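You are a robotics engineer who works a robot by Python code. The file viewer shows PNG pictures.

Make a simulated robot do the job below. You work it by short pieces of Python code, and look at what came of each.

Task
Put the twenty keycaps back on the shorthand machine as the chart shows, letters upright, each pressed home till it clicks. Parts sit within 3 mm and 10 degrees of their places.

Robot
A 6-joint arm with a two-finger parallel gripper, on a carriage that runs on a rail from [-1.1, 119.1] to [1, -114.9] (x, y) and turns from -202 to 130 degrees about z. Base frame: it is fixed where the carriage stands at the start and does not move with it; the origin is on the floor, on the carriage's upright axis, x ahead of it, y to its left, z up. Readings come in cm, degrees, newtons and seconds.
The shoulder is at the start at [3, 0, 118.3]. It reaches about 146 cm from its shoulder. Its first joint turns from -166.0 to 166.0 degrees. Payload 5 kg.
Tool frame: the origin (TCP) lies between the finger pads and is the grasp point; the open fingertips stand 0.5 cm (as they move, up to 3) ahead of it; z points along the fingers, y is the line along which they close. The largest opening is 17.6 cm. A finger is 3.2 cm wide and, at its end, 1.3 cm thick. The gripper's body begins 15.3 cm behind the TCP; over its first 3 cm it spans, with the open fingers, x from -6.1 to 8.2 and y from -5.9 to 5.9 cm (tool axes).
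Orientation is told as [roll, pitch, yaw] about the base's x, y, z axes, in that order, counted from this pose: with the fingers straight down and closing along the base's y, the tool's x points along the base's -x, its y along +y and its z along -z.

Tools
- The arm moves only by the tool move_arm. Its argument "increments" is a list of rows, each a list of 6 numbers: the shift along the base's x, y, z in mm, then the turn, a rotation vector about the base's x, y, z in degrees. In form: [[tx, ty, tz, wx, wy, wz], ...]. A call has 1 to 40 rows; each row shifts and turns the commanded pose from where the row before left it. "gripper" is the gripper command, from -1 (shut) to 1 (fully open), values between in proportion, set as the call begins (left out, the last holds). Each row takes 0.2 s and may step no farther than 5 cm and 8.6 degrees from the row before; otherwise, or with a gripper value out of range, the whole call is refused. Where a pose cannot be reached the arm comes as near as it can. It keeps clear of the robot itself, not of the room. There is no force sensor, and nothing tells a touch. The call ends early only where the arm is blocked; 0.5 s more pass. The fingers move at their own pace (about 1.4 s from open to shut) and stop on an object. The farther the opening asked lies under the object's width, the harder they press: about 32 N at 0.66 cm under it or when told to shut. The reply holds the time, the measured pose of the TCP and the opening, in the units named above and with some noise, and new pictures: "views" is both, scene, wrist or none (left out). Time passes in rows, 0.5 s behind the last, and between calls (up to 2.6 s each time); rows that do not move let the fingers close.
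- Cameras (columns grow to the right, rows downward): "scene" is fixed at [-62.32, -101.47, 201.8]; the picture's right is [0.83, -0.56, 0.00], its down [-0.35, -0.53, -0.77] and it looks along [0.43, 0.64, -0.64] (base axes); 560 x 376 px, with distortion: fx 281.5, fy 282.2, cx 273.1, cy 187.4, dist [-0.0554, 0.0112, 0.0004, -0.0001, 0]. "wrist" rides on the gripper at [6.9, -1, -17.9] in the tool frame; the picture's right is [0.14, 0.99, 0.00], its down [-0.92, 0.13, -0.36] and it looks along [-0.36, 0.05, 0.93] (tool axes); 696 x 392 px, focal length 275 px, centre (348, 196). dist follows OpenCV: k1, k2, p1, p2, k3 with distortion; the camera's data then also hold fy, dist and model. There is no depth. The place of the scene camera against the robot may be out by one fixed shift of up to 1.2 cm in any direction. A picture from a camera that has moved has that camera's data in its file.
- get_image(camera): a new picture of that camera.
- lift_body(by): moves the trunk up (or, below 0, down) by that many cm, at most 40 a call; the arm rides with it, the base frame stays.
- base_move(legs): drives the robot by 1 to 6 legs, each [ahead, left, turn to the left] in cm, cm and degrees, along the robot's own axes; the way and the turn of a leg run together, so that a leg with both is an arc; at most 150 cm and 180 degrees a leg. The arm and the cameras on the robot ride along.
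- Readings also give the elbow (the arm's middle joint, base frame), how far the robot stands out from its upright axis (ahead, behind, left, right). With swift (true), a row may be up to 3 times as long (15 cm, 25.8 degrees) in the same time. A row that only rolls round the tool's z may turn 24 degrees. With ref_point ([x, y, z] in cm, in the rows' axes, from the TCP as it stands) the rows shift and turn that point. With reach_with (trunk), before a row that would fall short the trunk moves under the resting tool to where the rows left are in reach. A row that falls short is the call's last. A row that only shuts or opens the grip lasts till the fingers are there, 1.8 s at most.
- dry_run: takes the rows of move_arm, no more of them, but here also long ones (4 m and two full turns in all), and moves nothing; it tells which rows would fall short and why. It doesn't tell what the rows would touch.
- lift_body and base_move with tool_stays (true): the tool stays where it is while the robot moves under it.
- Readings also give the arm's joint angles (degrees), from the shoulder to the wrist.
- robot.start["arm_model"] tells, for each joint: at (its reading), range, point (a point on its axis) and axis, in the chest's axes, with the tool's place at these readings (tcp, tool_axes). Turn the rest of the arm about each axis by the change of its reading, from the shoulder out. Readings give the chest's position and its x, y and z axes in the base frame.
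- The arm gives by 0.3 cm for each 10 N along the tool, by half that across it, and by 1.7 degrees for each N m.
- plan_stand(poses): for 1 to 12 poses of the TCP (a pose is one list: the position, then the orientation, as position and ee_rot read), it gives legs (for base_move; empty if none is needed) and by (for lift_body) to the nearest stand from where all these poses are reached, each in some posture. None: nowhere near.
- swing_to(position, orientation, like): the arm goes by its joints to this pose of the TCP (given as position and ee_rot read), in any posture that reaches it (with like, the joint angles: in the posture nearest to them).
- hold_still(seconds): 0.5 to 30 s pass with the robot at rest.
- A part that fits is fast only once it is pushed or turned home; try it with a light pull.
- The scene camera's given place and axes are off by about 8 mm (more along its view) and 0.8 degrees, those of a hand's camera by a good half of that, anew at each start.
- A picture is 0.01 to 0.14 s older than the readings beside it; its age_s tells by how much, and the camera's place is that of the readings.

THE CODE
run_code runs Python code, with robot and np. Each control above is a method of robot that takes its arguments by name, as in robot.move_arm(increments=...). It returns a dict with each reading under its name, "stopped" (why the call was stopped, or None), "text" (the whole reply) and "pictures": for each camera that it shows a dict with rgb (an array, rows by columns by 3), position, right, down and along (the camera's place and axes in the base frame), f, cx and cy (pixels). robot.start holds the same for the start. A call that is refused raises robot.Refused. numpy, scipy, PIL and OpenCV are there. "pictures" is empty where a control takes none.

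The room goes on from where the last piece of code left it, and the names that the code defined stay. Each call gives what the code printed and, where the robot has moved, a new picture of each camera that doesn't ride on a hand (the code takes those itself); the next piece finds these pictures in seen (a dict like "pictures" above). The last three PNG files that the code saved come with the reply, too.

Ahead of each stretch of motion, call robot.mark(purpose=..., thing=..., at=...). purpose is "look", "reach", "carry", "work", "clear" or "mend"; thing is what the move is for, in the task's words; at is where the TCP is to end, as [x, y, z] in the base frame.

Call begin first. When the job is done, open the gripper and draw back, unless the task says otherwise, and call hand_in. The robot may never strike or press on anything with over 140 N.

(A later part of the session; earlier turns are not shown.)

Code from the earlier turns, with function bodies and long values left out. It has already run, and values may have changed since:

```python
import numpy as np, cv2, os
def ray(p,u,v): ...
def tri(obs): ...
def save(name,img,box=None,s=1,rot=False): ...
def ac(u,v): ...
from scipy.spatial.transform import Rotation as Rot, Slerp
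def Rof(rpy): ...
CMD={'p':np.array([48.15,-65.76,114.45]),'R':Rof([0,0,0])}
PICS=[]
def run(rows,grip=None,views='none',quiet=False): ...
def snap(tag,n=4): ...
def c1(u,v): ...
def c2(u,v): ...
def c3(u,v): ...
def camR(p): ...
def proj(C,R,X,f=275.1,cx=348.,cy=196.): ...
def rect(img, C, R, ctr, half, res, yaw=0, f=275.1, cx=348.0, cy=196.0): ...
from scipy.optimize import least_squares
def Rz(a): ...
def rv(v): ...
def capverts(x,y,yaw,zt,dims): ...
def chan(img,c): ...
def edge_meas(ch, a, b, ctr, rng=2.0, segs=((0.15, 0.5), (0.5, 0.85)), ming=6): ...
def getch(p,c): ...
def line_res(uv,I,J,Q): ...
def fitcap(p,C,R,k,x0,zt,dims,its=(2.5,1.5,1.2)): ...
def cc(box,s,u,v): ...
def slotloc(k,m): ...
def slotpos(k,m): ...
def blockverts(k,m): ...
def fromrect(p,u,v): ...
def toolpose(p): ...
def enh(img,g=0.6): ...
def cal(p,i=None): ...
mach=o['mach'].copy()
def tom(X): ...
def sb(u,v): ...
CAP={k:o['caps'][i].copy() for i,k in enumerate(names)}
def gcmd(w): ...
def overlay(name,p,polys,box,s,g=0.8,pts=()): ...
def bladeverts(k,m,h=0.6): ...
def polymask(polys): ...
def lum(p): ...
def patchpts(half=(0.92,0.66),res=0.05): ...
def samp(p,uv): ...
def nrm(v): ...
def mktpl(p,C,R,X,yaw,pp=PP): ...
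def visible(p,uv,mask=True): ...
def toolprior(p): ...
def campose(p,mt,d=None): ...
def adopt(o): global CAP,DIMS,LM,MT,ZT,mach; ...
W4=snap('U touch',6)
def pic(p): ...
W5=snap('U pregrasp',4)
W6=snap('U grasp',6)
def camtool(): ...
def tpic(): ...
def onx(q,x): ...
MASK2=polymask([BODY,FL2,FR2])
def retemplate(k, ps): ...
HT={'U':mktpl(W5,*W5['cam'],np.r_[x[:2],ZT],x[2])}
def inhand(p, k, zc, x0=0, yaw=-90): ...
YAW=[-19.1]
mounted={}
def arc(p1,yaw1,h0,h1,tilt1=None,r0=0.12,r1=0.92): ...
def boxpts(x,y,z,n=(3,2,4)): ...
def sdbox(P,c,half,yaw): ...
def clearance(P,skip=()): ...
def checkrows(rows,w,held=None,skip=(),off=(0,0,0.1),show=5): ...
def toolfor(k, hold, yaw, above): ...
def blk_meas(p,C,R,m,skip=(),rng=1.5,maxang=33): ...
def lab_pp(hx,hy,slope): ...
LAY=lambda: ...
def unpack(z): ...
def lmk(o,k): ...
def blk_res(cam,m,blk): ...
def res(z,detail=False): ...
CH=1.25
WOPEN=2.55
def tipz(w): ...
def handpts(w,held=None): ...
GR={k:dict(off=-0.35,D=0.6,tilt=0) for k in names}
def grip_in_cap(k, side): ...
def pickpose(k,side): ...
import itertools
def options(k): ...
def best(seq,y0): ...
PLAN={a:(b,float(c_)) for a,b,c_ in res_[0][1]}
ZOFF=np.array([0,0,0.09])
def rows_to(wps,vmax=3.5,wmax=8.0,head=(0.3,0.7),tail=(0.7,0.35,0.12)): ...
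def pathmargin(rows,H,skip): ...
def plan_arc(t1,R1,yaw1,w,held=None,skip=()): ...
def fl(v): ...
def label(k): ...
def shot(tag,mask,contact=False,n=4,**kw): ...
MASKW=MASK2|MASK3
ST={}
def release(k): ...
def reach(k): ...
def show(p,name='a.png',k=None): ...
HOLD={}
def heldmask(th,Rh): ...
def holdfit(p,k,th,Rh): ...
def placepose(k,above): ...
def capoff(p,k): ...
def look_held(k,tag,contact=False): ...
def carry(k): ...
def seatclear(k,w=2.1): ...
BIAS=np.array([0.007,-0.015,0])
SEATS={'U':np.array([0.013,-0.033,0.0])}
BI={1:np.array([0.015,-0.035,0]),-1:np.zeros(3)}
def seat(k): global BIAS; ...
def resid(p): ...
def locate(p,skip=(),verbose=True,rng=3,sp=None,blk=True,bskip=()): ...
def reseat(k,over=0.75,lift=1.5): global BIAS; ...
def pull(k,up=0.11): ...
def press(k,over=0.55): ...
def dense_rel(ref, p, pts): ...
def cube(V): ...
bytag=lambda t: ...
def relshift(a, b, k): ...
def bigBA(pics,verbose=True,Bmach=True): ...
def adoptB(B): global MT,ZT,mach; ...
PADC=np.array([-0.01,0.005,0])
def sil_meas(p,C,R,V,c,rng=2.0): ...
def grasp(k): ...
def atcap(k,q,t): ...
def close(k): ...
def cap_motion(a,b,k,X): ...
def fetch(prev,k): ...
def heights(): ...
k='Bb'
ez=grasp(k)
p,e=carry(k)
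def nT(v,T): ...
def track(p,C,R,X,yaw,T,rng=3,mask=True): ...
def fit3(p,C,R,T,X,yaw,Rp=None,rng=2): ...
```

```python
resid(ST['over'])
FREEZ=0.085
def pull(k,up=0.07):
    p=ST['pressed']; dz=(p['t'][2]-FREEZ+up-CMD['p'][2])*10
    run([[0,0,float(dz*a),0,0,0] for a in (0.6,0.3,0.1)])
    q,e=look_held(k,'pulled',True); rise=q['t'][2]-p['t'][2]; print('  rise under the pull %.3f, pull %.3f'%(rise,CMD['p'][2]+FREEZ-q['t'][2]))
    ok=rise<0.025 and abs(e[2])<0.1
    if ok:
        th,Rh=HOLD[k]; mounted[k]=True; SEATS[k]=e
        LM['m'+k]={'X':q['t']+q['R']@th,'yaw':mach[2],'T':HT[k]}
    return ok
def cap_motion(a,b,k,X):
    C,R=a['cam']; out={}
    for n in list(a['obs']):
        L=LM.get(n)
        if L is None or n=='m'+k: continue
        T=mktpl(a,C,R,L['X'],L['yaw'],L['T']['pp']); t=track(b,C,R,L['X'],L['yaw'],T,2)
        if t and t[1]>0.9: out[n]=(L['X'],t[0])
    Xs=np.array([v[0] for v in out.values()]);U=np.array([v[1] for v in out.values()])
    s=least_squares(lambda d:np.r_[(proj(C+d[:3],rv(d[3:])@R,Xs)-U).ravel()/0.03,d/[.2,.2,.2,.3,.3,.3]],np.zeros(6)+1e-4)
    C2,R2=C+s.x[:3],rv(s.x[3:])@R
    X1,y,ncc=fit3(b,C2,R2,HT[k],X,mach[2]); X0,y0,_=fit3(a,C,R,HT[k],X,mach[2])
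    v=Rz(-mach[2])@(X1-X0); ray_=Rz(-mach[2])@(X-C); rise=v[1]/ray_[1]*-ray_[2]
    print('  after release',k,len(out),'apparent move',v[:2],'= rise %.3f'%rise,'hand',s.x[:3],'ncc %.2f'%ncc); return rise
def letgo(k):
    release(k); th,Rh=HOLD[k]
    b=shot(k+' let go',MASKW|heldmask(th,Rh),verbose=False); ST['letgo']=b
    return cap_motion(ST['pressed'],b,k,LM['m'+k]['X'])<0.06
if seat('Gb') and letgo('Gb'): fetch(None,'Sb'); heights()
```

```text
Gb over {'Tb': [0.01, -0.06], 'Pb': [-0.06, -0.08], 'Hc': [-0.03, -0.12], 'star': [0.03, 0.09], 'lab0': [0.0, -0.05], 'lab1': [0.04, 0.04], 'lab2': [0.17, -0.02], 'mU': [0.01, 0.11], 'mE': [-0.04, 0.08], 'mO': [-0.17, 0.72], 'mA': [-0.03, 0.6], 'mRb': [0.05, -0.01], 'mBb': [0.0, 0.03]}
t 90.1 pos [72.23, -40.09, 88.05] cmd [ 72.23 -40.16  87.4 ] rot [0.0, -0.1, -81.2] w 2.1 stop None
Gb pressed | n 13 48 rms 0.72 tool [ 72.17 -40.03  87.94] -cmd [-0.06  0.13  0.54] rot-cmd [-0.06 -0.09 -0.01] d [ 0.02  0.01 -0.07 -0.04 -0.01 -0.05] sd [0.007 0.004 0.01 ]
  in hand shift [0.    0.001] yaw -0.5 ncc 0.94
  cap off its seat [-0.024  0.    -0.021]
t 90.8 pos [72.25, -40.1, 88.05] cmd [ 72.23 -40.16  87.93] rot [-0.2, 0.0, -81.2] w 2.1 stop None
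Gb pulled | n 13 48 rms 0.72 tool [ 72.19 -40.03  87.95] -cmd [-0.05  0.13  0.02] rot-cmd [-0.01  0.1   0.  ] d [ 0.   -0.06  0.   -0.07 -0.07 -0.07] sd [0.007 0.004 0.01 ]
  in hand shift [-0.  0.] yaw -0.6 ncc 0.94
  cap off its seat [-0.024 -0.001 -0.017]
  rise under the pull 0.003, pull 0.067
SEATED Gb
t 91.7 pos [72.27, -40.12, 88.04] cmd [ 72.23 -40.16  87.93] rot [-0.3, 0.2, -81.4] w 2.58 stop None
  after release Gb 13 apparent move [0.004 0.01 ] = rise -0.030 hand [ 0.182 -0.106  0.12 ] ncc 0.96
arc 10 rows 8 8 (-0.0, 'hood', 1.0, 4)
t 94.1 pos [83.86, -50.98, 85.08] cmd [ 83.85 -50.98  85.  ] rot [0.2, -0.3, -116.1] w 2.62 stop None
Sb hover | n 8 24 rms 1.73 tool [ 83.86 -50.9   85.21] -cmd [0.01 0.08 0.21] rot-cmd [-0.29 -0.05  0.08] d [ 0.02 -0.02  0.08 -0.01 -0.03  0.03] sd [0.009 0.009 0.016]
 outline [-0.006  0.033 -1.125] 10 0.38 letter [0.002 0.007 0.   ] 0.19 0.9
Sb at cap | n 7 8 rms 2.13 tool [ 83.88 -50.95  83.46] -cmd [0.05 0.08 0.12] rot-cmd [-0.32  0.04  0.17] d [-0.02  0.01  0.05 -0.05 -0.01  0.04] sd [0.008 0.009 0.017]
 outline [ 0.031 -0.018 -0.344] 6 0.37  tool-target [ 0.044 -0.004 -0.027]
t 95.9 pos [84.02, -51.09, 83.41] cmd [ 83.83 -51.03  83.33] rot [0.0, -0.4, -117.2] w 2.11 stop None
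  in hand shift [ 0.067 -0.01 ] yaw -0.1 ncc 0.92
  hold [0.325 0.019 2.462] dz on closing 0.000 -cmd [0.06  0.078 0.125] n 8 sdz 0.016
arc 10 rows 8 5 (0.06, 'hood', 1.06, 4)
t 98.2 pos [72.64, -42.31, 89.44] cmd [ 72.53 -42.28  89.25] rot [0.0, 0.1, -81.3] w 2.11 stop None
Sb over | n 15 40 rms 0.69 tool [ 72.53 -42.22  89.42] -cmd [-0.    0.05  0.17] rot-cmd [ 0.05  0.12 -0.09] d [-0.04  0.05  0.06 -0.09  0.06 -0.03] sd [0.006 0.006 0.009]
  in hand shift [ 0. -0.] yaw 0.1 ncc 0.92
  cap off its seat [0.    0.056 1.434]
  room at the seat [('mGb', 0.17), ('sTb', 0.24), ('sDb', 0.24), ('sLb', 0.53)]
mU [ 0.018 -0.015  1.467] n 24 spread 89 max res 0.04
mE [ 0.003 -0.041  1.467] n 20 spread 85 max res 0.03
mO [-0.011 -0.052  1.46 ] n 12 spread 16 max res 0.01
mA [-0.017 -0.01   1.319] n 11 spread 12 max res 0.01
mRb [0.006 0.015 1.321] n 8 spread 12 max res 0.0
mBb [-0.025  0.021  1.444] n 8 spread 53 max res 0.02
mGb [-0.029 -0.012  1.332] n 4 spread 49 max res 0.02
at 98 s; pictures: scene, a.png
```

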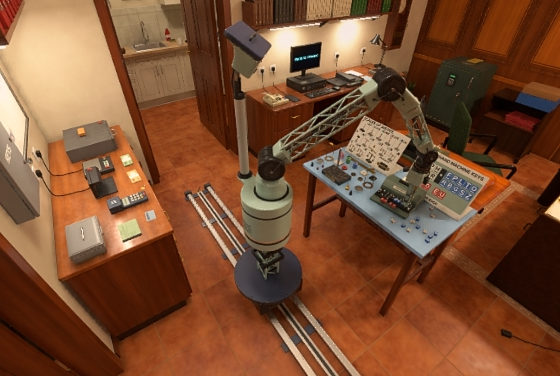

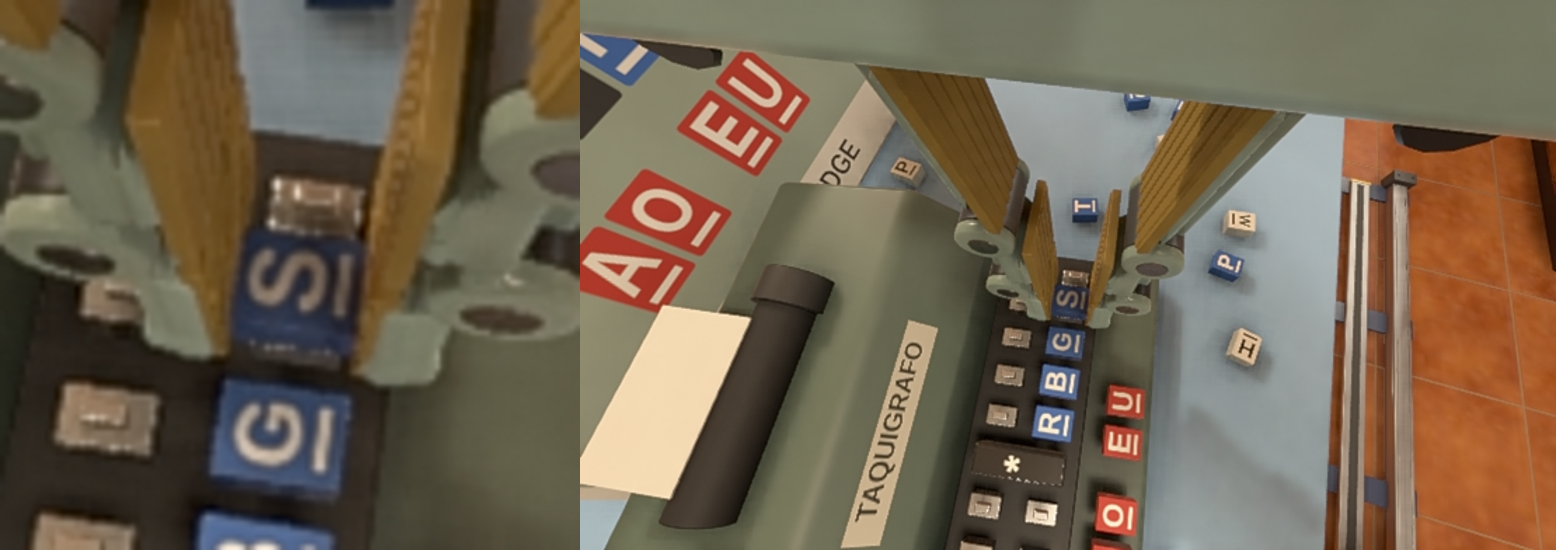

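```python
def pull(k,up=0.05):
    p=ST['pressed']; dz=(p['t'][2]-FREEZ+up-CMD['p'][2])*10
    run([[0,0,float(dz*a),0,0,0] for a in (0.65,0.35,0,0)])
    q,e=look_held(k,'pulled',True); rise=q['t'][2]-p['t'][2]; print('  rise under the pull %.3f, pull %.3f'%(rise,CMD['p'][2]+FREEZ-q['t'][2]))
    ok=rise<0.025 and abs(e[2])<0.08
    if ok:
        th,Rh=HOLD[k]; mounted[k]=True; SEATS[k]=e
        LM['m'+k]={'X':q['t']+q['R']@th,'yaw':mach[2],'T':HT[k]}
    return ok
def seat(k,over=0.48):
    global BIAS
    BIAS=BI[PLAN[k][0]]; e=press(k,over)
    ok=abs(e[2])<0.08 and pull(k); print('SEATED' if ok else 'NOT SEATED',k); return ok
LM['mBb']['X']=slotpos('Bb',mach)+Rz(mach[2])@[-0.025,0.021,1.444]
LM['mA']['X']=slotpos('A',mach)+Rz(mach[2])@[-0.017,-0.01,1.325]
LM['mO']['X']=slotpos('O',mach)+Rz(mach[2])@[-0.011,-0.052,1.465]
locate(ST['over'],bskip=['Sb']); ST['e']=capoff(ST['over'],'Sb'); print(ST['e'])
BI[-1]=np.array([-0.015,0.005,0])
if seat('Sb'): print(letgo('Sb'))
```

```text
Sb over | n 15 40 rms 0.54 tool [ 72.53 -42.22  89.42] -cmd [-0.    0.05  0.17] rot-cmd [ 0.05  0.12 -0.08] d [-0.04  0.05  0.06 -0.09  0.06 -0.02] sd [0.006 0.005 0.009]
[0.    0.055 1.434]
t 99.6 pos [72.57, -42.34, 88.0] cmd [ 72.52 -42.33  87.33] rot [0.1, 0.0, -81.3] w 2.11 stop None
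Sb pressed | n 15 40 rms 0.65 tool [ 72.52 -42.27  87.98] -cmd [-0.    0.06  0.65] rot-cmd [-0.09 -0.11 -0.1 ] d [ 0.01 -0.01 -0.04 -0.15 -0.07 -0.05] sd [0.005 0.004 0.008]
  in hand shift [0.    0.001] yaw -0.0 ncc 0.92
  cap off its seat [ 0.001  0.004 -0.008]
t 100.5 pos [72.57, -42.33, 88.0] cmd [ 72.52 -42.33  87.95] rot [0.0, -0.1, -81.3] w 2.11 stop None
Sb pulled | n 15 40 rms 0.66 tool [ 72.52 -42.26  87.98] -cmd [0.   0.07 0.04] rot-cmd [-0.15 -0.1  -0.07] d [ 0.04 -0.    0.03 -0.08 -0.02 -0.05] sd [0.005 0.004 0.008]
  in hand shift [ 0.001 -0.001] yaw -0.2 ncc 0.92
  cap off its seat [ 0.002  0.004 -0.005]
  rise under the pull 0.004, pull 0.046
SEATED Sb
t 101.3 pos [72.53, -42.29, 88.04] cmd [ 72.52 -42.33  87.95] rot [0.1, -0.1, -81.3] w 2.58 stop None
  after release Sb 14 apparent move [0.    0.012] = rise -0.037 hand [0.043 0.019 0.102] ncc 0.96
True
at 101 s; pictures: scene
```

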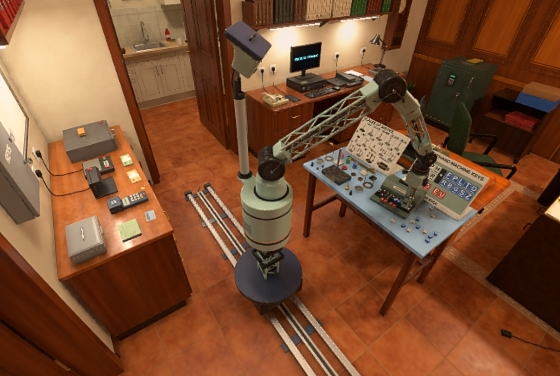

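```python
BI[-1]=np.array([-0.005,0.005,0])
def mpose(k,side):
    t,R=grip_in_cap(k,side); Q=Rz(mach[2]); R=Q@R
    return Q@t+LM['m'+k]['X']-R@PADC,R
def goto_mounted(k,side,slide=False):
    PLAN[k]=(side,mach[2]+90*side); t,R=mpose(k,side); yp=mach[2]+90*side
    robot.mark(purpose='mend',thing=label(k),at=fl(t))
    if slide:
        p=ST['letgo']; rows=rows_to([(CMD['p']+(t-p['t']),R)],vmax=1.5,head=(0.7,),tail=(0.6,0.2))
        assert checkrows(rows,2.6,None,off=p['t']-CMD['p'])>0.12; run(rows)
    else:
        rows=plan_arc(t+[0,0,GR[k]['D']+0.7]-ZOFF,R,yp,WOPEN); run(rows); YAW[0]=yp
        p=shot(k+' hover2',MASKW); dp=t-p['t']; dp[2]=t[2]-ZOFF[2]-CMD['p'][2]; p1=CMD['p']+dp
        rows=rows_to([(p1-[0,0,dp[2]*0.55],R),(p1,R)],vmax=1.2,head=(0.8,),tail=(0.6,0.25))
        assert checkrows(rows,2.6,None,off=p['t']-CMD['p'])>0.1; run(rows)
    q=shot(k+' at cap2',MASKW); print(' tool-target (machine axes)',Rz(-mach[2])@(q['t']-t)); ST['pre']=q
    return Rz(-mach[2])@(q['t']-t)
def regrip(k,lift=2.0):
    side=PLAN[k][0]; X=LM.pop('m'+k)['X']; del mounted[k]
    for p in PICS:
        if 'obs' in p: p['obs'].pop('m'+k,None)
    r=run([[0,0,0,0,0,0]],grip=-1); assert 2.0<r['width']<2.2
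    Rh=grip_in_cap(k,side)[1].T; q=ST['pre']; th=q['R'].T@(X-q['t'])
    g=shot(k+' held2',MASK2|heldmask(th,Rh),True,bskip=[k]); th=g['R'].T@(X-g['t']); th,ncc=holdfit(g,k,th,Rh); HOLD[k]=(th,Rh); print('  hold',th)
    robot.mark(purpose='mend',thing=label(k),at=fl(placepose(k,0)[0]))
    run([[0,0,float(lift*10*a),0,0,0] for a in (0.2,0.4,0.3,0.1)]); p,e=look_held(k,'over'); seatclear(k); return p
GR['U']['off']=-0.4; GR['E']['off']=0.4; GR['O']['off']=-0.4
for k in 'UE': LM['m'+k]['X'][2]=mach[8]+1.465
e=goto_mounted('U',-1); assert np.abs(e).max()<0.13
p=regrip('U'); show(p)
if seat('U'): print(letgo('U'))
```

```text
arc 6 rows 4 3 (0.37, 'sTb', 0.35, 0)
t 103.0 pos [67.99, -37.96, 88.12] cmd [ 67.87 -38.05  88.  ] rot [0.0, -0.1, -81.3] w 2.58 stop None
U hover2 | n 11 56 rms 0.34 tool [ 67.91 -37.94  88.14] -cmd [0.04 0.11 0.13] rot-cmd [-0.18 -0.07 -0.12] d [ 0.01  0.03  0.03 -0.06 -0.03 -0.07] sd [0.008 0.006 0.012]
3 rows; nearest [('mU', (0.23, 1)), ('mGb', (0.29, 0)), ('mBb', (0.29, 0)), ('mRb', (0.29, 0)), ('mE', (0.34, 2))]
t 103.9 pos [67.89, -38.19, 87.33] cmd [ 67.84 -38.16  86.7 ] rot [0.5, -0.2, -81.5] w 2.54 stop None
U at cap2 | n 11 64 rms 0.35 tool [ 67.87 -38.11  87.26] -cmd [0.04 0.05 0.56] rot-cmd [-0.15 -0.51 -0.12] d [ 0.05  0.    0.13 -0.07 -0.02  0.04] sd [0.007 0.005 0.011]
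 tool-target (machine axes) [-0.01  -0.064  0.466]
Traceback (most recent call last):
  File "code55", line 30, in <module>
    e=goto_mounted('U',-1); assert np.abs(e).max()<0.13
                                   ^^^^^^^^^^^^^^^^^^^^
AssertionError
at 104 s; pictures: scene
```

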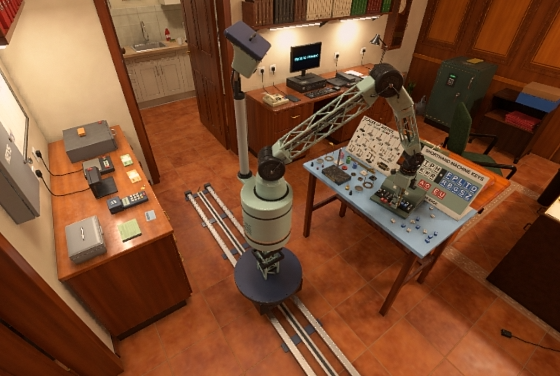

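```python
q=ST['pre']; resid(q)
save('a.png',enh(q['rgb'],.8),(290,120,420,240),10,True)
h=bytag('U hover2')[0]; save('b.png',enh(h['rgb'],.8),(290,120,420,240),10,True)
print('tool in machine frame',tom(q['t']), 'tilt',Rot.from_matrix(q['R']@Rof([0,0,mach[2]-90]).T).as_rotvec(degrees=True))
for k in ['Rb','Bb','Gb','U']: print(k,tom(LM['m'+k]['X']))
```

```text
U at cap2 {'Tb': [0.0, 0.01], 'Kc': [-0.06, -0.1], 'Fb': [-0.08, -0.1], 'star': [0.05, 0.03], 'lab0': [-0.02, -0.06], 'lab1': [0.03, 0.07], 'lab2': [0.13, -0.03], 'mE': [0.0, 0.1], 'mO': [0.11, 0.03], 'mA': [0.1, 0.08], 'mRb': [0.07, -0.01]}
tool in machine frame [-5.49  -4.491 87.26 ] tilt [-0.15  -0.507 -0.12 ]
Rb [-1.498 -2.228 85.504]
Bb [-1.525 -4.471 85.59 ]
Gb [-1.521 -6.739 85.509]
U [-5.475 -4.037 84.304]
at 104 s; pictures: a.png, b.png
```

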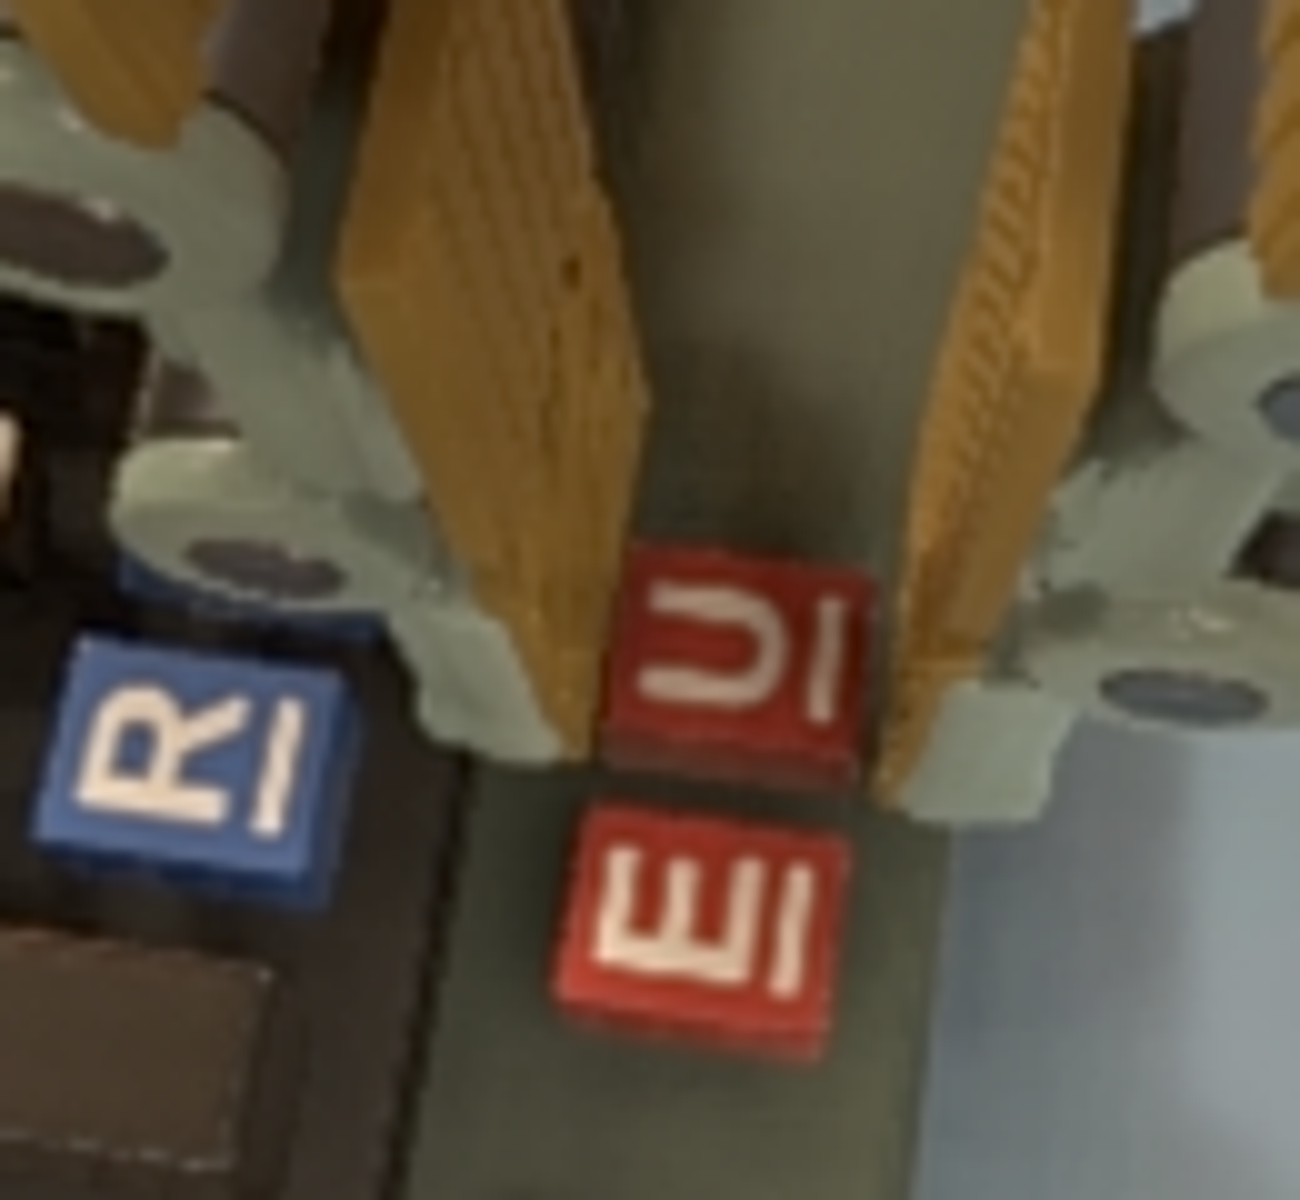

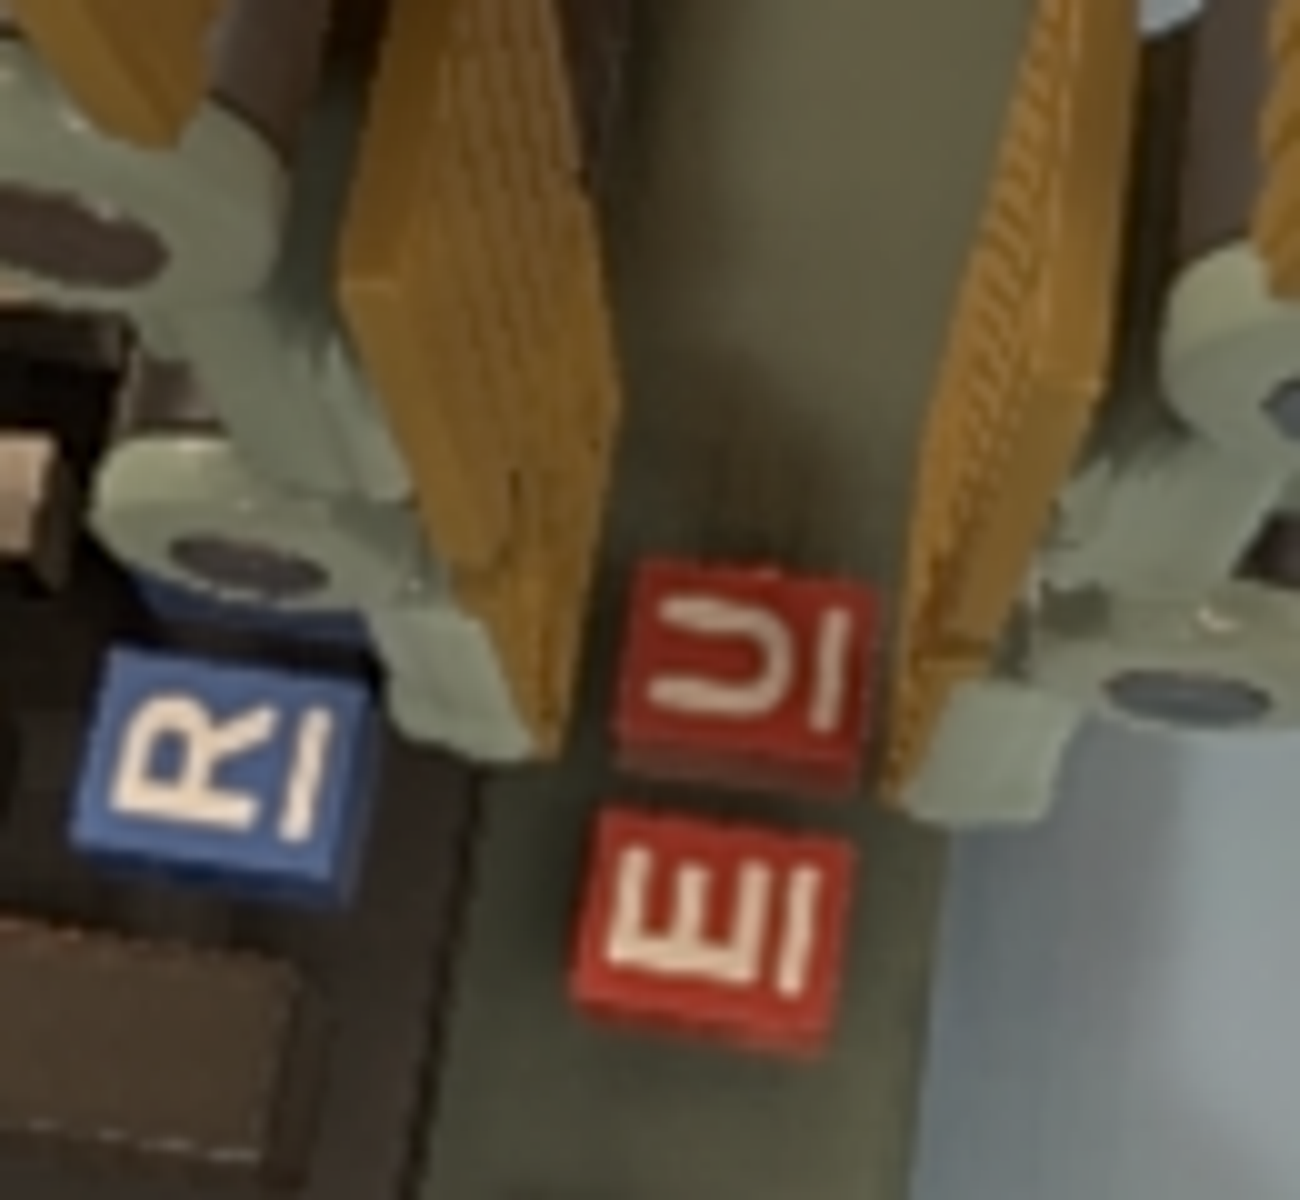

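```python
robot.mark(purpose='mend',thing='keycap red U',at=fl(h['cmd']))
dz=(h['cmd'][2]-CMD['p'][2])*10
run([[0,0,float(dz*a),0,0,0] for a in (0.45,0.4,0.15)])
h2=shot('U hover3',MASKW); resid(h); resid(h2)
cap_motion(h,h2,'U',LM['mU']['X'])
save('a.png',np.hstack([enh(p['rgb'],.8)[120:240,290:420] for p in (h2,h)]),None,6,True)
```

```text
t 105.0 pos [67.88, -38.2, 88.16] cmd [ 67.84 -38.16  88.  ] rot [0.1, -0.1, -81.5] w 2.62 stop None
U hover3 | n 11 56 rms 0.37 tool [ 67.85 -38.08  88.13] -cmd [0.02 0.08 0.13] rot-cmd [-0.18 -0.14 -0.13] d [ 0.02 -0.    0.   -0.09 -0.02 -0.03] sd [0.008 0.006 0.012]
U hover2 {'Tb': [0.01, -0.06], 'Kc': [-0.03, -0.06], 'Fb': [-0.08, -0.05], 'star': [0.04, 0.09], 'lab0': [0.0, -0.06], 'lab1': [0.05, 0.06], 'lab2': [0.15, -0.03], 'mE': [-0.0, 0.09], 'mO': [0.08, -0.0], 'mA': [0.02, 0.08], 'mRb': [0.06, -0.01]}
U hover3 {'Tb': [0.0, -0.05], 'Kc': [-0.04, -0.07], 'Fb': [-0.09, -0.07], 'star': [0.05, 0.06], 'lab0': [0.01, -0.06], 'lab1': [0.06, 0.05], 'lab2': [0.16, -0.01], 'mE': [-0.0, 0.14], 'mO': [0.09, 0.01], 'mA': [0.05, 0.08], 'mRb': [0.05, -0.0]}
  after release U 11 apparent move [-0.001  0.005] = rise -0.016 hand [-0.092 -0.141 -0.014] ncc 0.98
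at 105 s; pictures: scene, a.png
```

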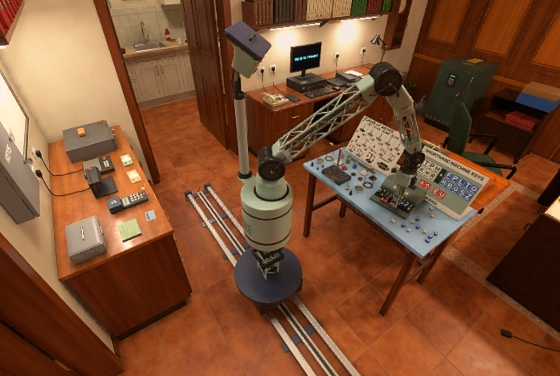

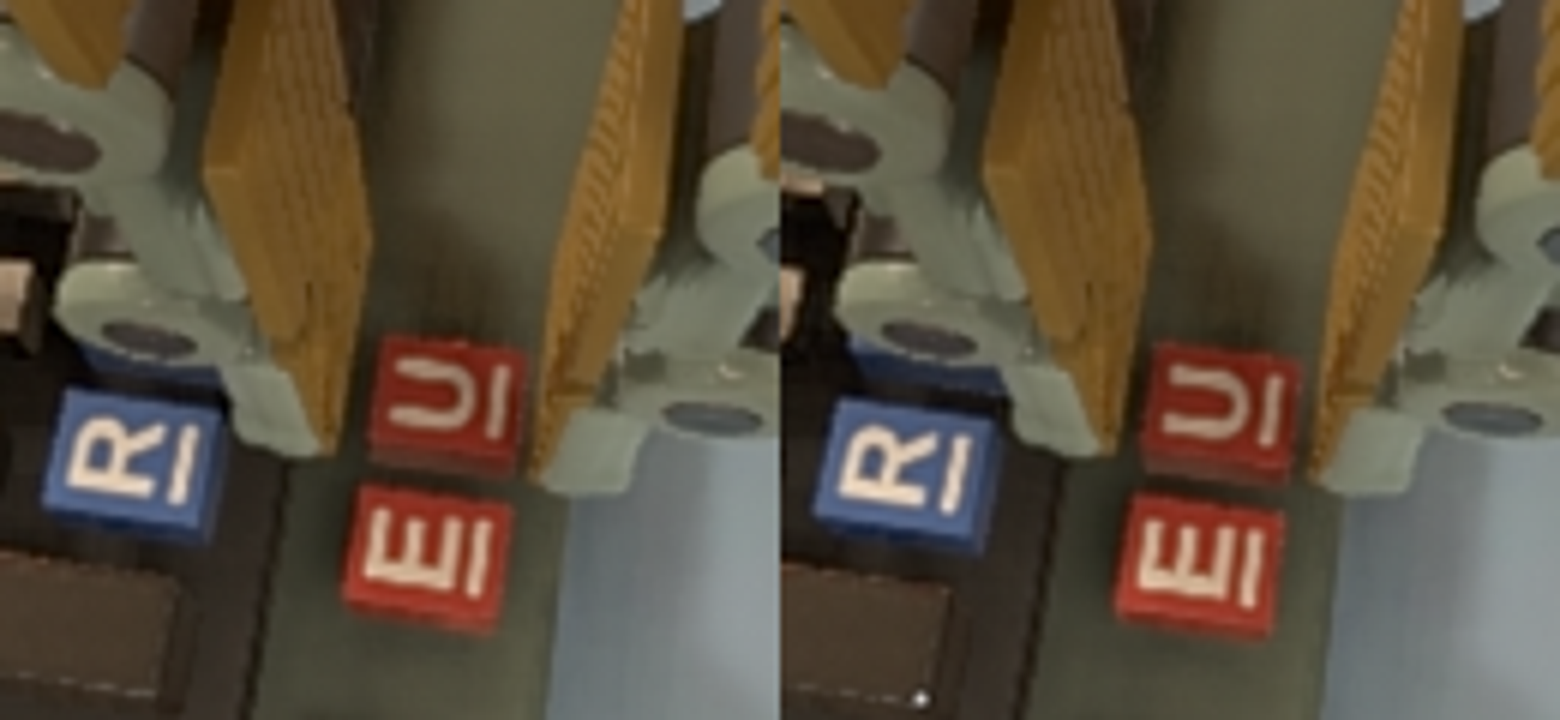

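```python
def handpts(w,held=None):
    P=[];tz=tipz(w)
    for s in (1,-1):
        for h_ in (0,0.15,0.3,0.45,0.6,0.8,1.0,1.3,1.6,2.0,2.5,3,3.6):
            th_=1.3+0.4*h_
            P.append(np.array([[x,s*(w/2+y),tz-h_] for x in np.linspace(-1.6,1.6,17) for y in (np.linspace(0,th_,6) if h_==0 else (0,th_))]))
        P+=[boxpts((-1.8,1.8),(s*w/2,s*(w/2+2.9)),(-8,-0.6),(3,3,5)),boxpts((-2,2),(s*3,s*6.5),(-15.3,-8),(2,2,3))]
    P.append(boxpts((-6.1,10),(-6,6),(-22,-15.3),(3,3,2)))
    if held is not None: P.append(boxpts((-1.05,1.05),(-.78,.78),(-CH,0),(5,5,2))@held[1].T+held[0])
    return np.vstack(P)
HOME=1.335; WP=1.2; TIPP=2.98
MASKP=MASKW|polymask([[(600,108),(850,138),(760,470),(636,460)]])
def midtpl(k):
    T=HT[k]; m=np.abs(T['pp'][:,0]+0.0)<0.42; return {'pp':T['pp'][m],'v':nrm(T['v'][m])}
def tippose(k,off):
    return slotpos(k,mach)+Rz(mach[2])@[0,off,HOME+TIPP]
k='U'; t=tippose(k,-0.45); d=(t-h2['t'])*10; d[2]=(t[2]-FREEZ-0.45-CMD['p'][2])*10
robot.mark(purpose='mend',thing=label(k),at=fl(t))
rows=[[0,0,0,0,0,0],[float(d[0]),float(d[1]),float(d[2]*0.3),0,0,0]]+[[0,0,float(d[2]*a),0,0,0] for a in (0.25,0.25,0.2,0)]
run(rows,grip=gcmd(WP))
a=shot('U tip pressed',MASKP,True); print(a['t'][2]-t[2])
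dz=(a['t'][2]-FREEZ-0.02-CMD['p'][2])*10
run([[0,0,float(dz*f),0,0,0] for f in (0.65,0.35,0,0)])
b=shot('U tip eased',MASKP,True); print('hand rose',b['t'][2]-a['t'][2])
save('a.png',np.hstack([enh(p['rgb'],.8)[120:240,290:420] for p in (b,a)]),None,6,True)
```

```text
t 106.5 pos [67.9, -38.27, 87.32] cmd [ 67.85 -38.18  86.62] rot [0.1, -0.1, -81.5] w 1.23 stop None
U tip pressed | n 8 64 rms 0.28 tool [ 67.88 -38.12  87.24] -cmd [0.03 0.06 0.62] rot-cmd [-0.08 -0.11 -0.17] d [0.06 0.02 0.01 0.   0.   0.02] sd [0.009 0.008 0.02 ]
0.08415832915952137
t 107.4 pos [67.91, -38.28, 87.36] cmd [ 67.85 -38.18  87.13] rot [0.1, -0.1, -81.5] w 1.23 stop None
U tip eased | n 8 64 rms 0.27 tool [ 67.89 -38.13  87.27] -cmd [0.04 0.05 0.13] rot-cmd [-0.12 -0.12 -0.17] d [ 0.06  0.02 -0.   -0.   -0.01  0.03] sd [0.009 0.008 0.02 ]
hand rose 0.029255712316441418
at 107 s; pictures: scene, a.png
```

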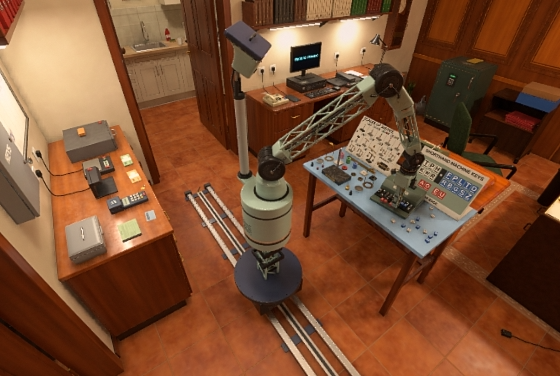

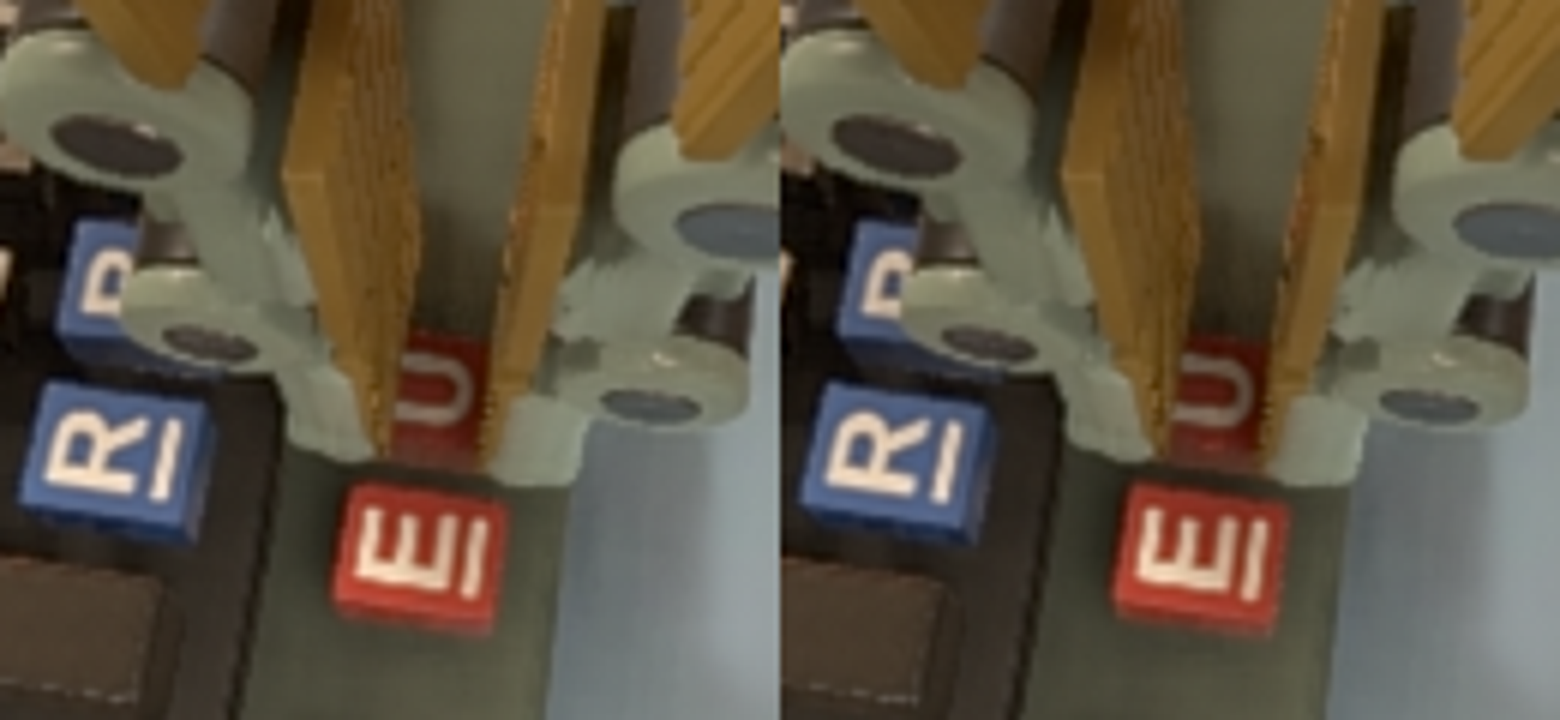

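```python
def appz(p,k,T,X):
    X1,y,ncc=fit3(p,*p['cam'],T,X,mach[2],rng=1); v=Rz(-mach[2])@(X1-X); r_=Rz(-mach[2])@(X-p['cam'][0])
    return v[:2].round(3),round(float(v[1]/r_[1]*-r_[2]),3),round(float(ncc),2)
X=LM['mU']['X']; m=(HT['U']['pp'][:,0]>-0.42)&(HT['U']['pp'][:,0]<0.42)
T=mktpl(h2,*h2['cam'],X,mach[2],HT['U']['pp'][m])
for p in (h,q,h2,a,b): print(p['tag'],appz(p,'U',T,X),appz(p,'U',midtpl('U'),X),'E',appz(p,'E',HT['E'],LM['mE']['X']))
# tip height from the pads' upper corners
def padshift(pa,pb,wa,wb):
    C,R=camtool(); out=[]
    for s in (1,-1):
        for x,y,z in ((1.5,0.25,-5.3),(1.6,1.75,-1.2),(1.6,1.75,-6.3)):
            X=np.array([x,s*(wa/2+y),z]); pp=np.array([[0,u,v] for u in np.arange(-.5,.51,.06) for v in np.arange(-.8,.81,.1)])
            v0=nrm(samp(pa,proj(C,R,pp+X)))
            s_=least_squares(lambda d:nrm(samp(pb,proj(C,R,pp+X+[0,s*(wb-wa)/2+d[0],d[1]])))-v0,[1e-3,-0.05]); out.append(np.r_[s_.x,1-s_.cost].round(3).tolist())
    print(wa,wb,out)
padshift(h2,b,2.62,1.23); padshift(W5,W6,3.06,2.08); padshift(W5,h2,3.06,2.62); padshift(W5,W4,3.06,3.06); padshift(b,a,1.23,1.23)
```

```text
U hover2 (array([-0.002,  0.004]), -0.015, 0.97) (array([-0.   , -0.013]), 0.045, 0.97) E (array([ 0.001, -0.006]), 0.03, 0.95)
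U at cap2 (array([0.01 , 0.004]), -0.012, 0.98) (array([ 0.014, -0.015]), 0.049, 0.98) E (array([ 0.001, -0.006]), 0.028, 0.95)
U hover3 (array([-0., -0.]), 0.0, 1.0) (array([ 0.001, -0.02 ]), 0.067, 0.98) E (array([ 0.002, -0.01 ]), 0.053, 0.96)
U tip pressed (array([-0.014,  0.03 ]), -0.1, 0.96) (array([-0.011,  0.011]), -0.038, 0.95) E (array([0.001, 0.005]), -0.024, 0.94)
U tip eased (array([-0.021,  0.035]), -0.116, 0.97) (array([-0.021,  0.014]), -0.048, 0.95) E (array([0.   , 0.001]), -0.006, 0.94)
2.62 1.23 [[0.012, -0.202, 0.795], [-0.02, -0.122, 0.971], [0.0, -0.117, 0.981], [0.025, -1.383, 0.8], [0.012, -0.105, 0.976], [0.014, -0.125, 0.985]]
3.06 2.08 [[-0.014, -0.074, 0.81], [-0.043, -0.057, 0.969], [-0.034, -0.072, 0.981], [-0.021, -0.152, 0.336], [0.017, -0.073, 0.94], [0.045, -0.064, 0.993]]
3.06 2.62 [[0.004, 0.132, 0.732], [0.023, 0.001, 0.898], [0.025, -0.003, 0.948], [0.011, -0.021, 0.788], [-0.0, -0.037, 0.934], [0.038, -0.049, 0.952]]
3.06 3.06 [[0.005, 0.018, 0.971], [0.01, 0.007, 0.996], [0.011, 0.003, 0.988], [0.007, -0.021, 0.98], [0.003, 0.007, 0.979], [0.009, 0.007, 0.994]]
1.23 1.23 [[-0.006, 0.004, 0.98], [-0.006, -0.001, 0.994], [-0.005, 0.003, 0.995], [0.003, 0.05, 0.959], [-0.01, -0.014, 0.995], [-0.009, 0.001, 0.992]]
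at 107 s; pictures: none, as the robot has not moved
```

```python
TIPP=3.06
k='E'; t=tippose(k,0.45); off=b['t']-CMD['p']; off[2]=FREEZ
robot.mark(purpose='mend',thing=label(k),at=fl(t))
p1=t+[0,0,0.55]-off
rows=rows_to([(CMD['p']+[0,0,0.6],CMD['R']),((CMD['p']+p1)/2+[0,0,0.5],CMD['R']),(p1,CMD['R'])],vmax=1.5,head=(0.45,),tail=(0.6,0.2))
checkrows(rows,1.23,None,off=off); run(rows)
c=shot('E tip hover',MASKP)
for kk in 'UEOA':
    L=LM['m'+kk]; print(kk,appz(c,kk,midtpl(kk) if kk in 'UE' else HT[kk],L['X']))
print('U',appz(c,'U',T,X))
save('a.png',enh(c['rgb'],.8),(290,90,420,260),7,True)
```

```text
5 rows; nearest [('mU', (0.29, 0)), ('mE', (0.44, 0)), ('mGb', (0.57, 0)), ('mBb', (0.57, 0)), ('mRb', (0.57, 0))]
t 108.7 pos [67.33, -35.02, 87.81] cmd [ 67.35 -35.04  87.7 ] rot [0.1, -0.3, -81.3] w 1.23 stop None
E tip hover | n 6 48 rms 0.22 tool [ 67.42 -34.94  87.84] -cmd [0.07 0.1  0.14] rot-cmd [-0.23 -0.14 -0.11] d [ 0.08  0.03  0.03  0.03  0.01 -0.07] sd [0.008 0.009 0.018]
U (array([-0.019,  0.025]), -0.057, 0.97)
E (array([-0.003, -0.   ]), 0.001, 0.92)
O (array([0.008, 0.005]), -0.028, 0.98)
A (array([ 0.006, -0.003]), 0.044, 0.97)
U (array([-0.021,  0.043]), -0.097, 0.97)
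at 109 s; pictures: scene, a.png
```

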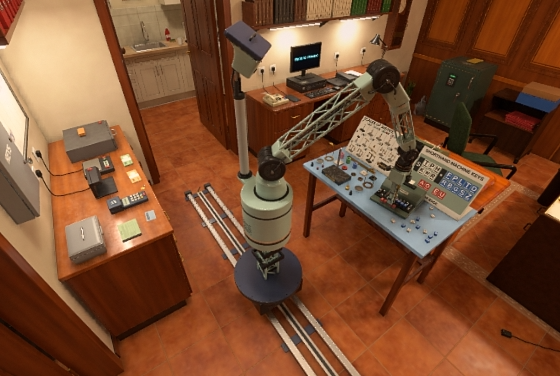

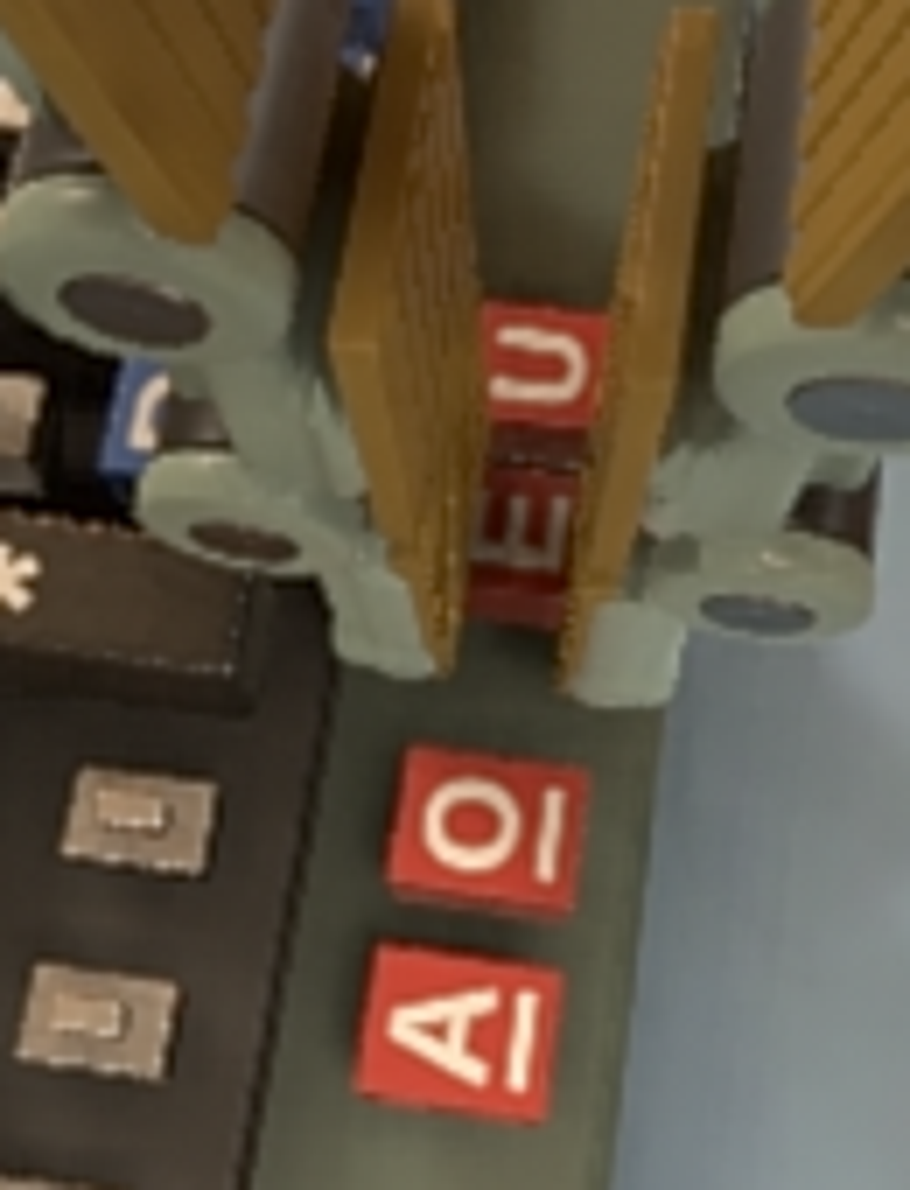

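```python
def drop_lm(k,dz=None):
    for p in PICS:
        if 'obs' in p: p['obs'].pop('m'+k,None)
    L=LM['m'+k]; L['X']=np.r_[L['X'][:2],slotpos(k,mach)[2]+HOME]
def tip_press(k,off,p):
    t=tippose(k,off); d=(t-p['t'])*10; d[2]=(t[2]-FREEZ-0.5-CMD['p'][2])*10
    robot.mark(purpose='mend',thing=label(k),at=fl(t))
    X=LM['m'+k]['X'].copy(); m=np.abs(HT[k]['pp'][:,0])<0.42; T=mktpl(p,*p['cam'],X,mach[2],HT[k]['pp'][m])
    run([[float(d[0]),float(d[1]),float(d[2]*0.3),0,0,0]]+[[0,0,float(d[2]*a),0,0,0] for a in (0.3,0.25,0.15,0)])
    drop_lm(k); a=shot(k+' tip pressed',MASKP,True); print('  tool over expected %.3f'%(a['t'][2]-t[2]),'cap',appz(a,k,T,X)); return a,T,X
drop_lm('U')
a,TE,XE=tip_press('E',0.45,c)
k='O'; t=tippose(k,-0.45); off=c['t']-c['cmd']; off[2]=FREEZ; p1=t+[0,0,0.55]-off
robot.mark(purpose='mend',thing=label(k),at=fl(t))
rows=rows_to([(CMD['p']+[0,0,1.15],CMD['R']),((CMD['p']+p1)/2+[0,0,0.8],CMD['R']),(p1,CMD['R'])],vmax=1.5,head=(0.65,),tail=(0.6,0.2))
print(np.round(rows,1)); run(rows)
c2=shot('O tip hover',MASKP); print('E',appz(c2,'E',TE,XE),'U',appz(c2,'U',T,X))
a,TO,XO=tip_press('O',-0.45,c2)
```

```text
t 109.8 pos [67.4, -35.07, 87.18] cmd [ 67.32 -35.09  86.65] rot [0.1, -0.2, -81.3] w 1.23 stop None
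E tip pressed | n 6 48 rms 0.24 tool [ 67.35 -35.03  87.23] -cmd [0.03 0.06 0.58] rot-cmd [-0.17 -0.14 -0.16] d [ 0.02 -0.01  0.02  0.05  0.02 -0.11] sd [0.008 0.009 0.021]
  tool over expected -0.006 cap (array([-0.002,  0.048]), -0.138, 0.96)
[[ 0.   0.   7.3  0.   0.   0. ]
 [-1.1  7.   5.1  0.   0.   0. ]
 [-1.7 11.  -0.1  0.   0.   0. ]
 [-1.   6.6 -1.3  0.   0.   0. ]
 [-0.3  2.2 -0.4  0.   0.   0. ]]
t 111.1 pos [66.92, -32.53, 87.68] cmd [ 66.91 -32.41  87.7 ] rot [0.1, -0.2, -81.3] w 1.23 stop None
O tip hover | n 5 40 rms 0.17 tool [ 66.88 -32.39  87.8 ] -cmd [-0.03  0.02  0.1 ] rot-cmd [-0.09 -0.18 -0.1 ] d [ 0.02  0.04  0.08  0.02 -0.01 -0.06] sd [0.008 0.009 0.02 ]
E (array([0.006, 0.059]), -0.13, 0.93) U (array([-0.021,  0.075]), -0.135, 0.97)
t 112.2 pos [67.0, -32.37, 87.16] cmd [ 67.01 -32.33  86.65] rot [0.1, 0.0, -81.3] w 1.23 stop None
O tip pressed | n 4 40 rms 0.16 tool [ 67.02 -32.27  87.24] -cmd [0.01 0.06 0.59] rot-cmd [ 0.02 -0.07 -0.13] d [-0.03  0.04 -0.01  0.03  0.01 -0.06] sd [0.009 0.01  0.023]
  tool over expected 0.004 cap (array([0.004, 0.081]), -0.264, 0.98)
at 112 s; pictures: scene
```

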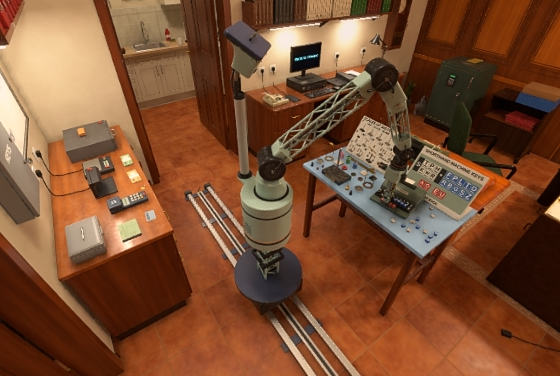

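```python
def tipz(w): return float(np.interp(w,[1.23,2.1,2.6,3.06],[3.06,3.13,3.17,3.21]))
GR['Bb'].update(tilt=20,D=0.58,a=0.85,sg=1); k='Bb'; PLAN[k]=(-1,mach[2]-90)
t,R=mpose(k,-1)
for w,dz in ((2.4,0),(2.1,0),(2.1,-0.11),(2.4,-0.11)):
    d=clearance(handpts(w)@R.T+t+[0,0,dz],skip=[k]); print(w,dz,[(a_,round(float(b_),2)) for a_,b_ in sorted(d.items(),key=lambda x:x[1])[:5]])
robot.mark(purpose='mend',thing=label(k),at=fl(t))
# plan from the true place of the hand, 0.5 above the command
def plan_arc(t1,R1,yaw1,w,held=None,skip=(),pre=0):
    H=handpts(w,held); H=H[::3]
    tilt=Rot.from_matrix(R1@Rof([0,0,yaw1]).T).as_rotvec(degrees=True)
    cands=sorted(itertools.product((4,6,8,11,14),(3,5,8,11,14),((0.12,0.9),(0.2,0.82))),key=lambda c:c[0]+c[1]+(1 if c[2][0]>0.15 else 0))
    bestm=None; keep=CMD['p'].copy(); CMD['p']=keep+[0,0,pre]
    try:
        for h0,h1,(a,b) in cands:
            rows=rows_to(arc(t1,yaw1,h0,h1,tilt,a,b)); m=pathmargin(rows,H,skip)
            if bestm is None or m[0]>bestm[0][0]: bestm=(m,rows,h0,h1)
            if m[0]>=0: break
    finally: CMD['p']=keep
    m,rows,h0,h1=bestm; rows[0][2]+=pre*10; print('arc',len(rows),'rows',h0,h1,m); assert m[0]>=-0.02 and len(rows)<=40
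    tx=robot.dry_run(increments=rows)['text']; assert 'every row is in reach' in tx, tx
    return rows
rows=plan_arc(t+[0,0,1.3]-ZOFF,R,mach[2]-90,1.23,pre=0.52); run(rows)
p=shot('Bb hover2',MASKP,skip=['mBb']); ST['hover']=p; resid(p)
m=np.abs(HT[k]['pp'][:,0])<0.42
for kk in ('Bb','Gb','Sb','Rb'): print(kk,appz(p,kk,midtpl(kk),LM['m'+kk]['X']),LM['m'+kk]['X'][2]-mach[6])
show(p)
```

```text
2.4 0 [('sPb', 0.13), ('mRb', 0.42), ('mGb', 0.43), ('sLb', 0.74), ('sFb', 0.93)]
2.1 0 [('sPb', 0.27), ('mRb', 0.4), ('mGb', 0.44), ('sLb', 0.8), ('sFb', 0.93)]
2.1 -0.11 [('sPb', 0.22), ('mGb', 0.33), ('mRb', 0.37), ('sLb', 0.71), ('sFb', 0.9)]
2.4 -0.11 [('sPb', 0.07), ('mGb', 0.33), ('mRb', 0.39), ('sLb', 0.64), ('mU', 0.89)]
arc 7 rows 4 3 (0.35, 'star', 1.02, 1)
t 114.1 pos [71.74, -36.95, 89.9] cmd [ 71.72 -37.07  89.71] rot [0.1, -19.8, -81.0] w 1.23 stop None
Bb hover2 | n 10 39 rms 0.56 tool [ 71.71 -36.82  89.87] -cmd [-0.01  0.25  0.16] rot-cmd [ 0.18 -0.    0.28] d [ 0.    0.16  0.   -0.01  0.03  0.01] sd [0.008 0.007 0.012]
Bb hover2 {'Hc': [0.01, -0.19], 'star': [0.02, 0.07], 'lab0': [-0.02, -0.12], 'lab1': [-0.04, 0.03], 'lab2': [0.04, -0.03], 'mU': [-0.13, 0.46], 'mE': [-0.17, 0.23], 'mO': [0.05, -0.12], 'mA': [0.01, 0.28], 'mRb': [0.03, 0.0]}
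Bb (array([ 0.028, -0.037]), 0.053, 0.95) 1.4440000000000026
Gb (array([0.001, 0.022]), -0.027, 0.94) 1.3628528038676677
Sb (array([-0.005,  0.03 ]), -0.033, 0.98) 1.3749303777917277
Rb (array([0.003, 0.001]), -0.001, 0.98) 1.3575471401329366
at 114 s; pictures: scene, a.png
```

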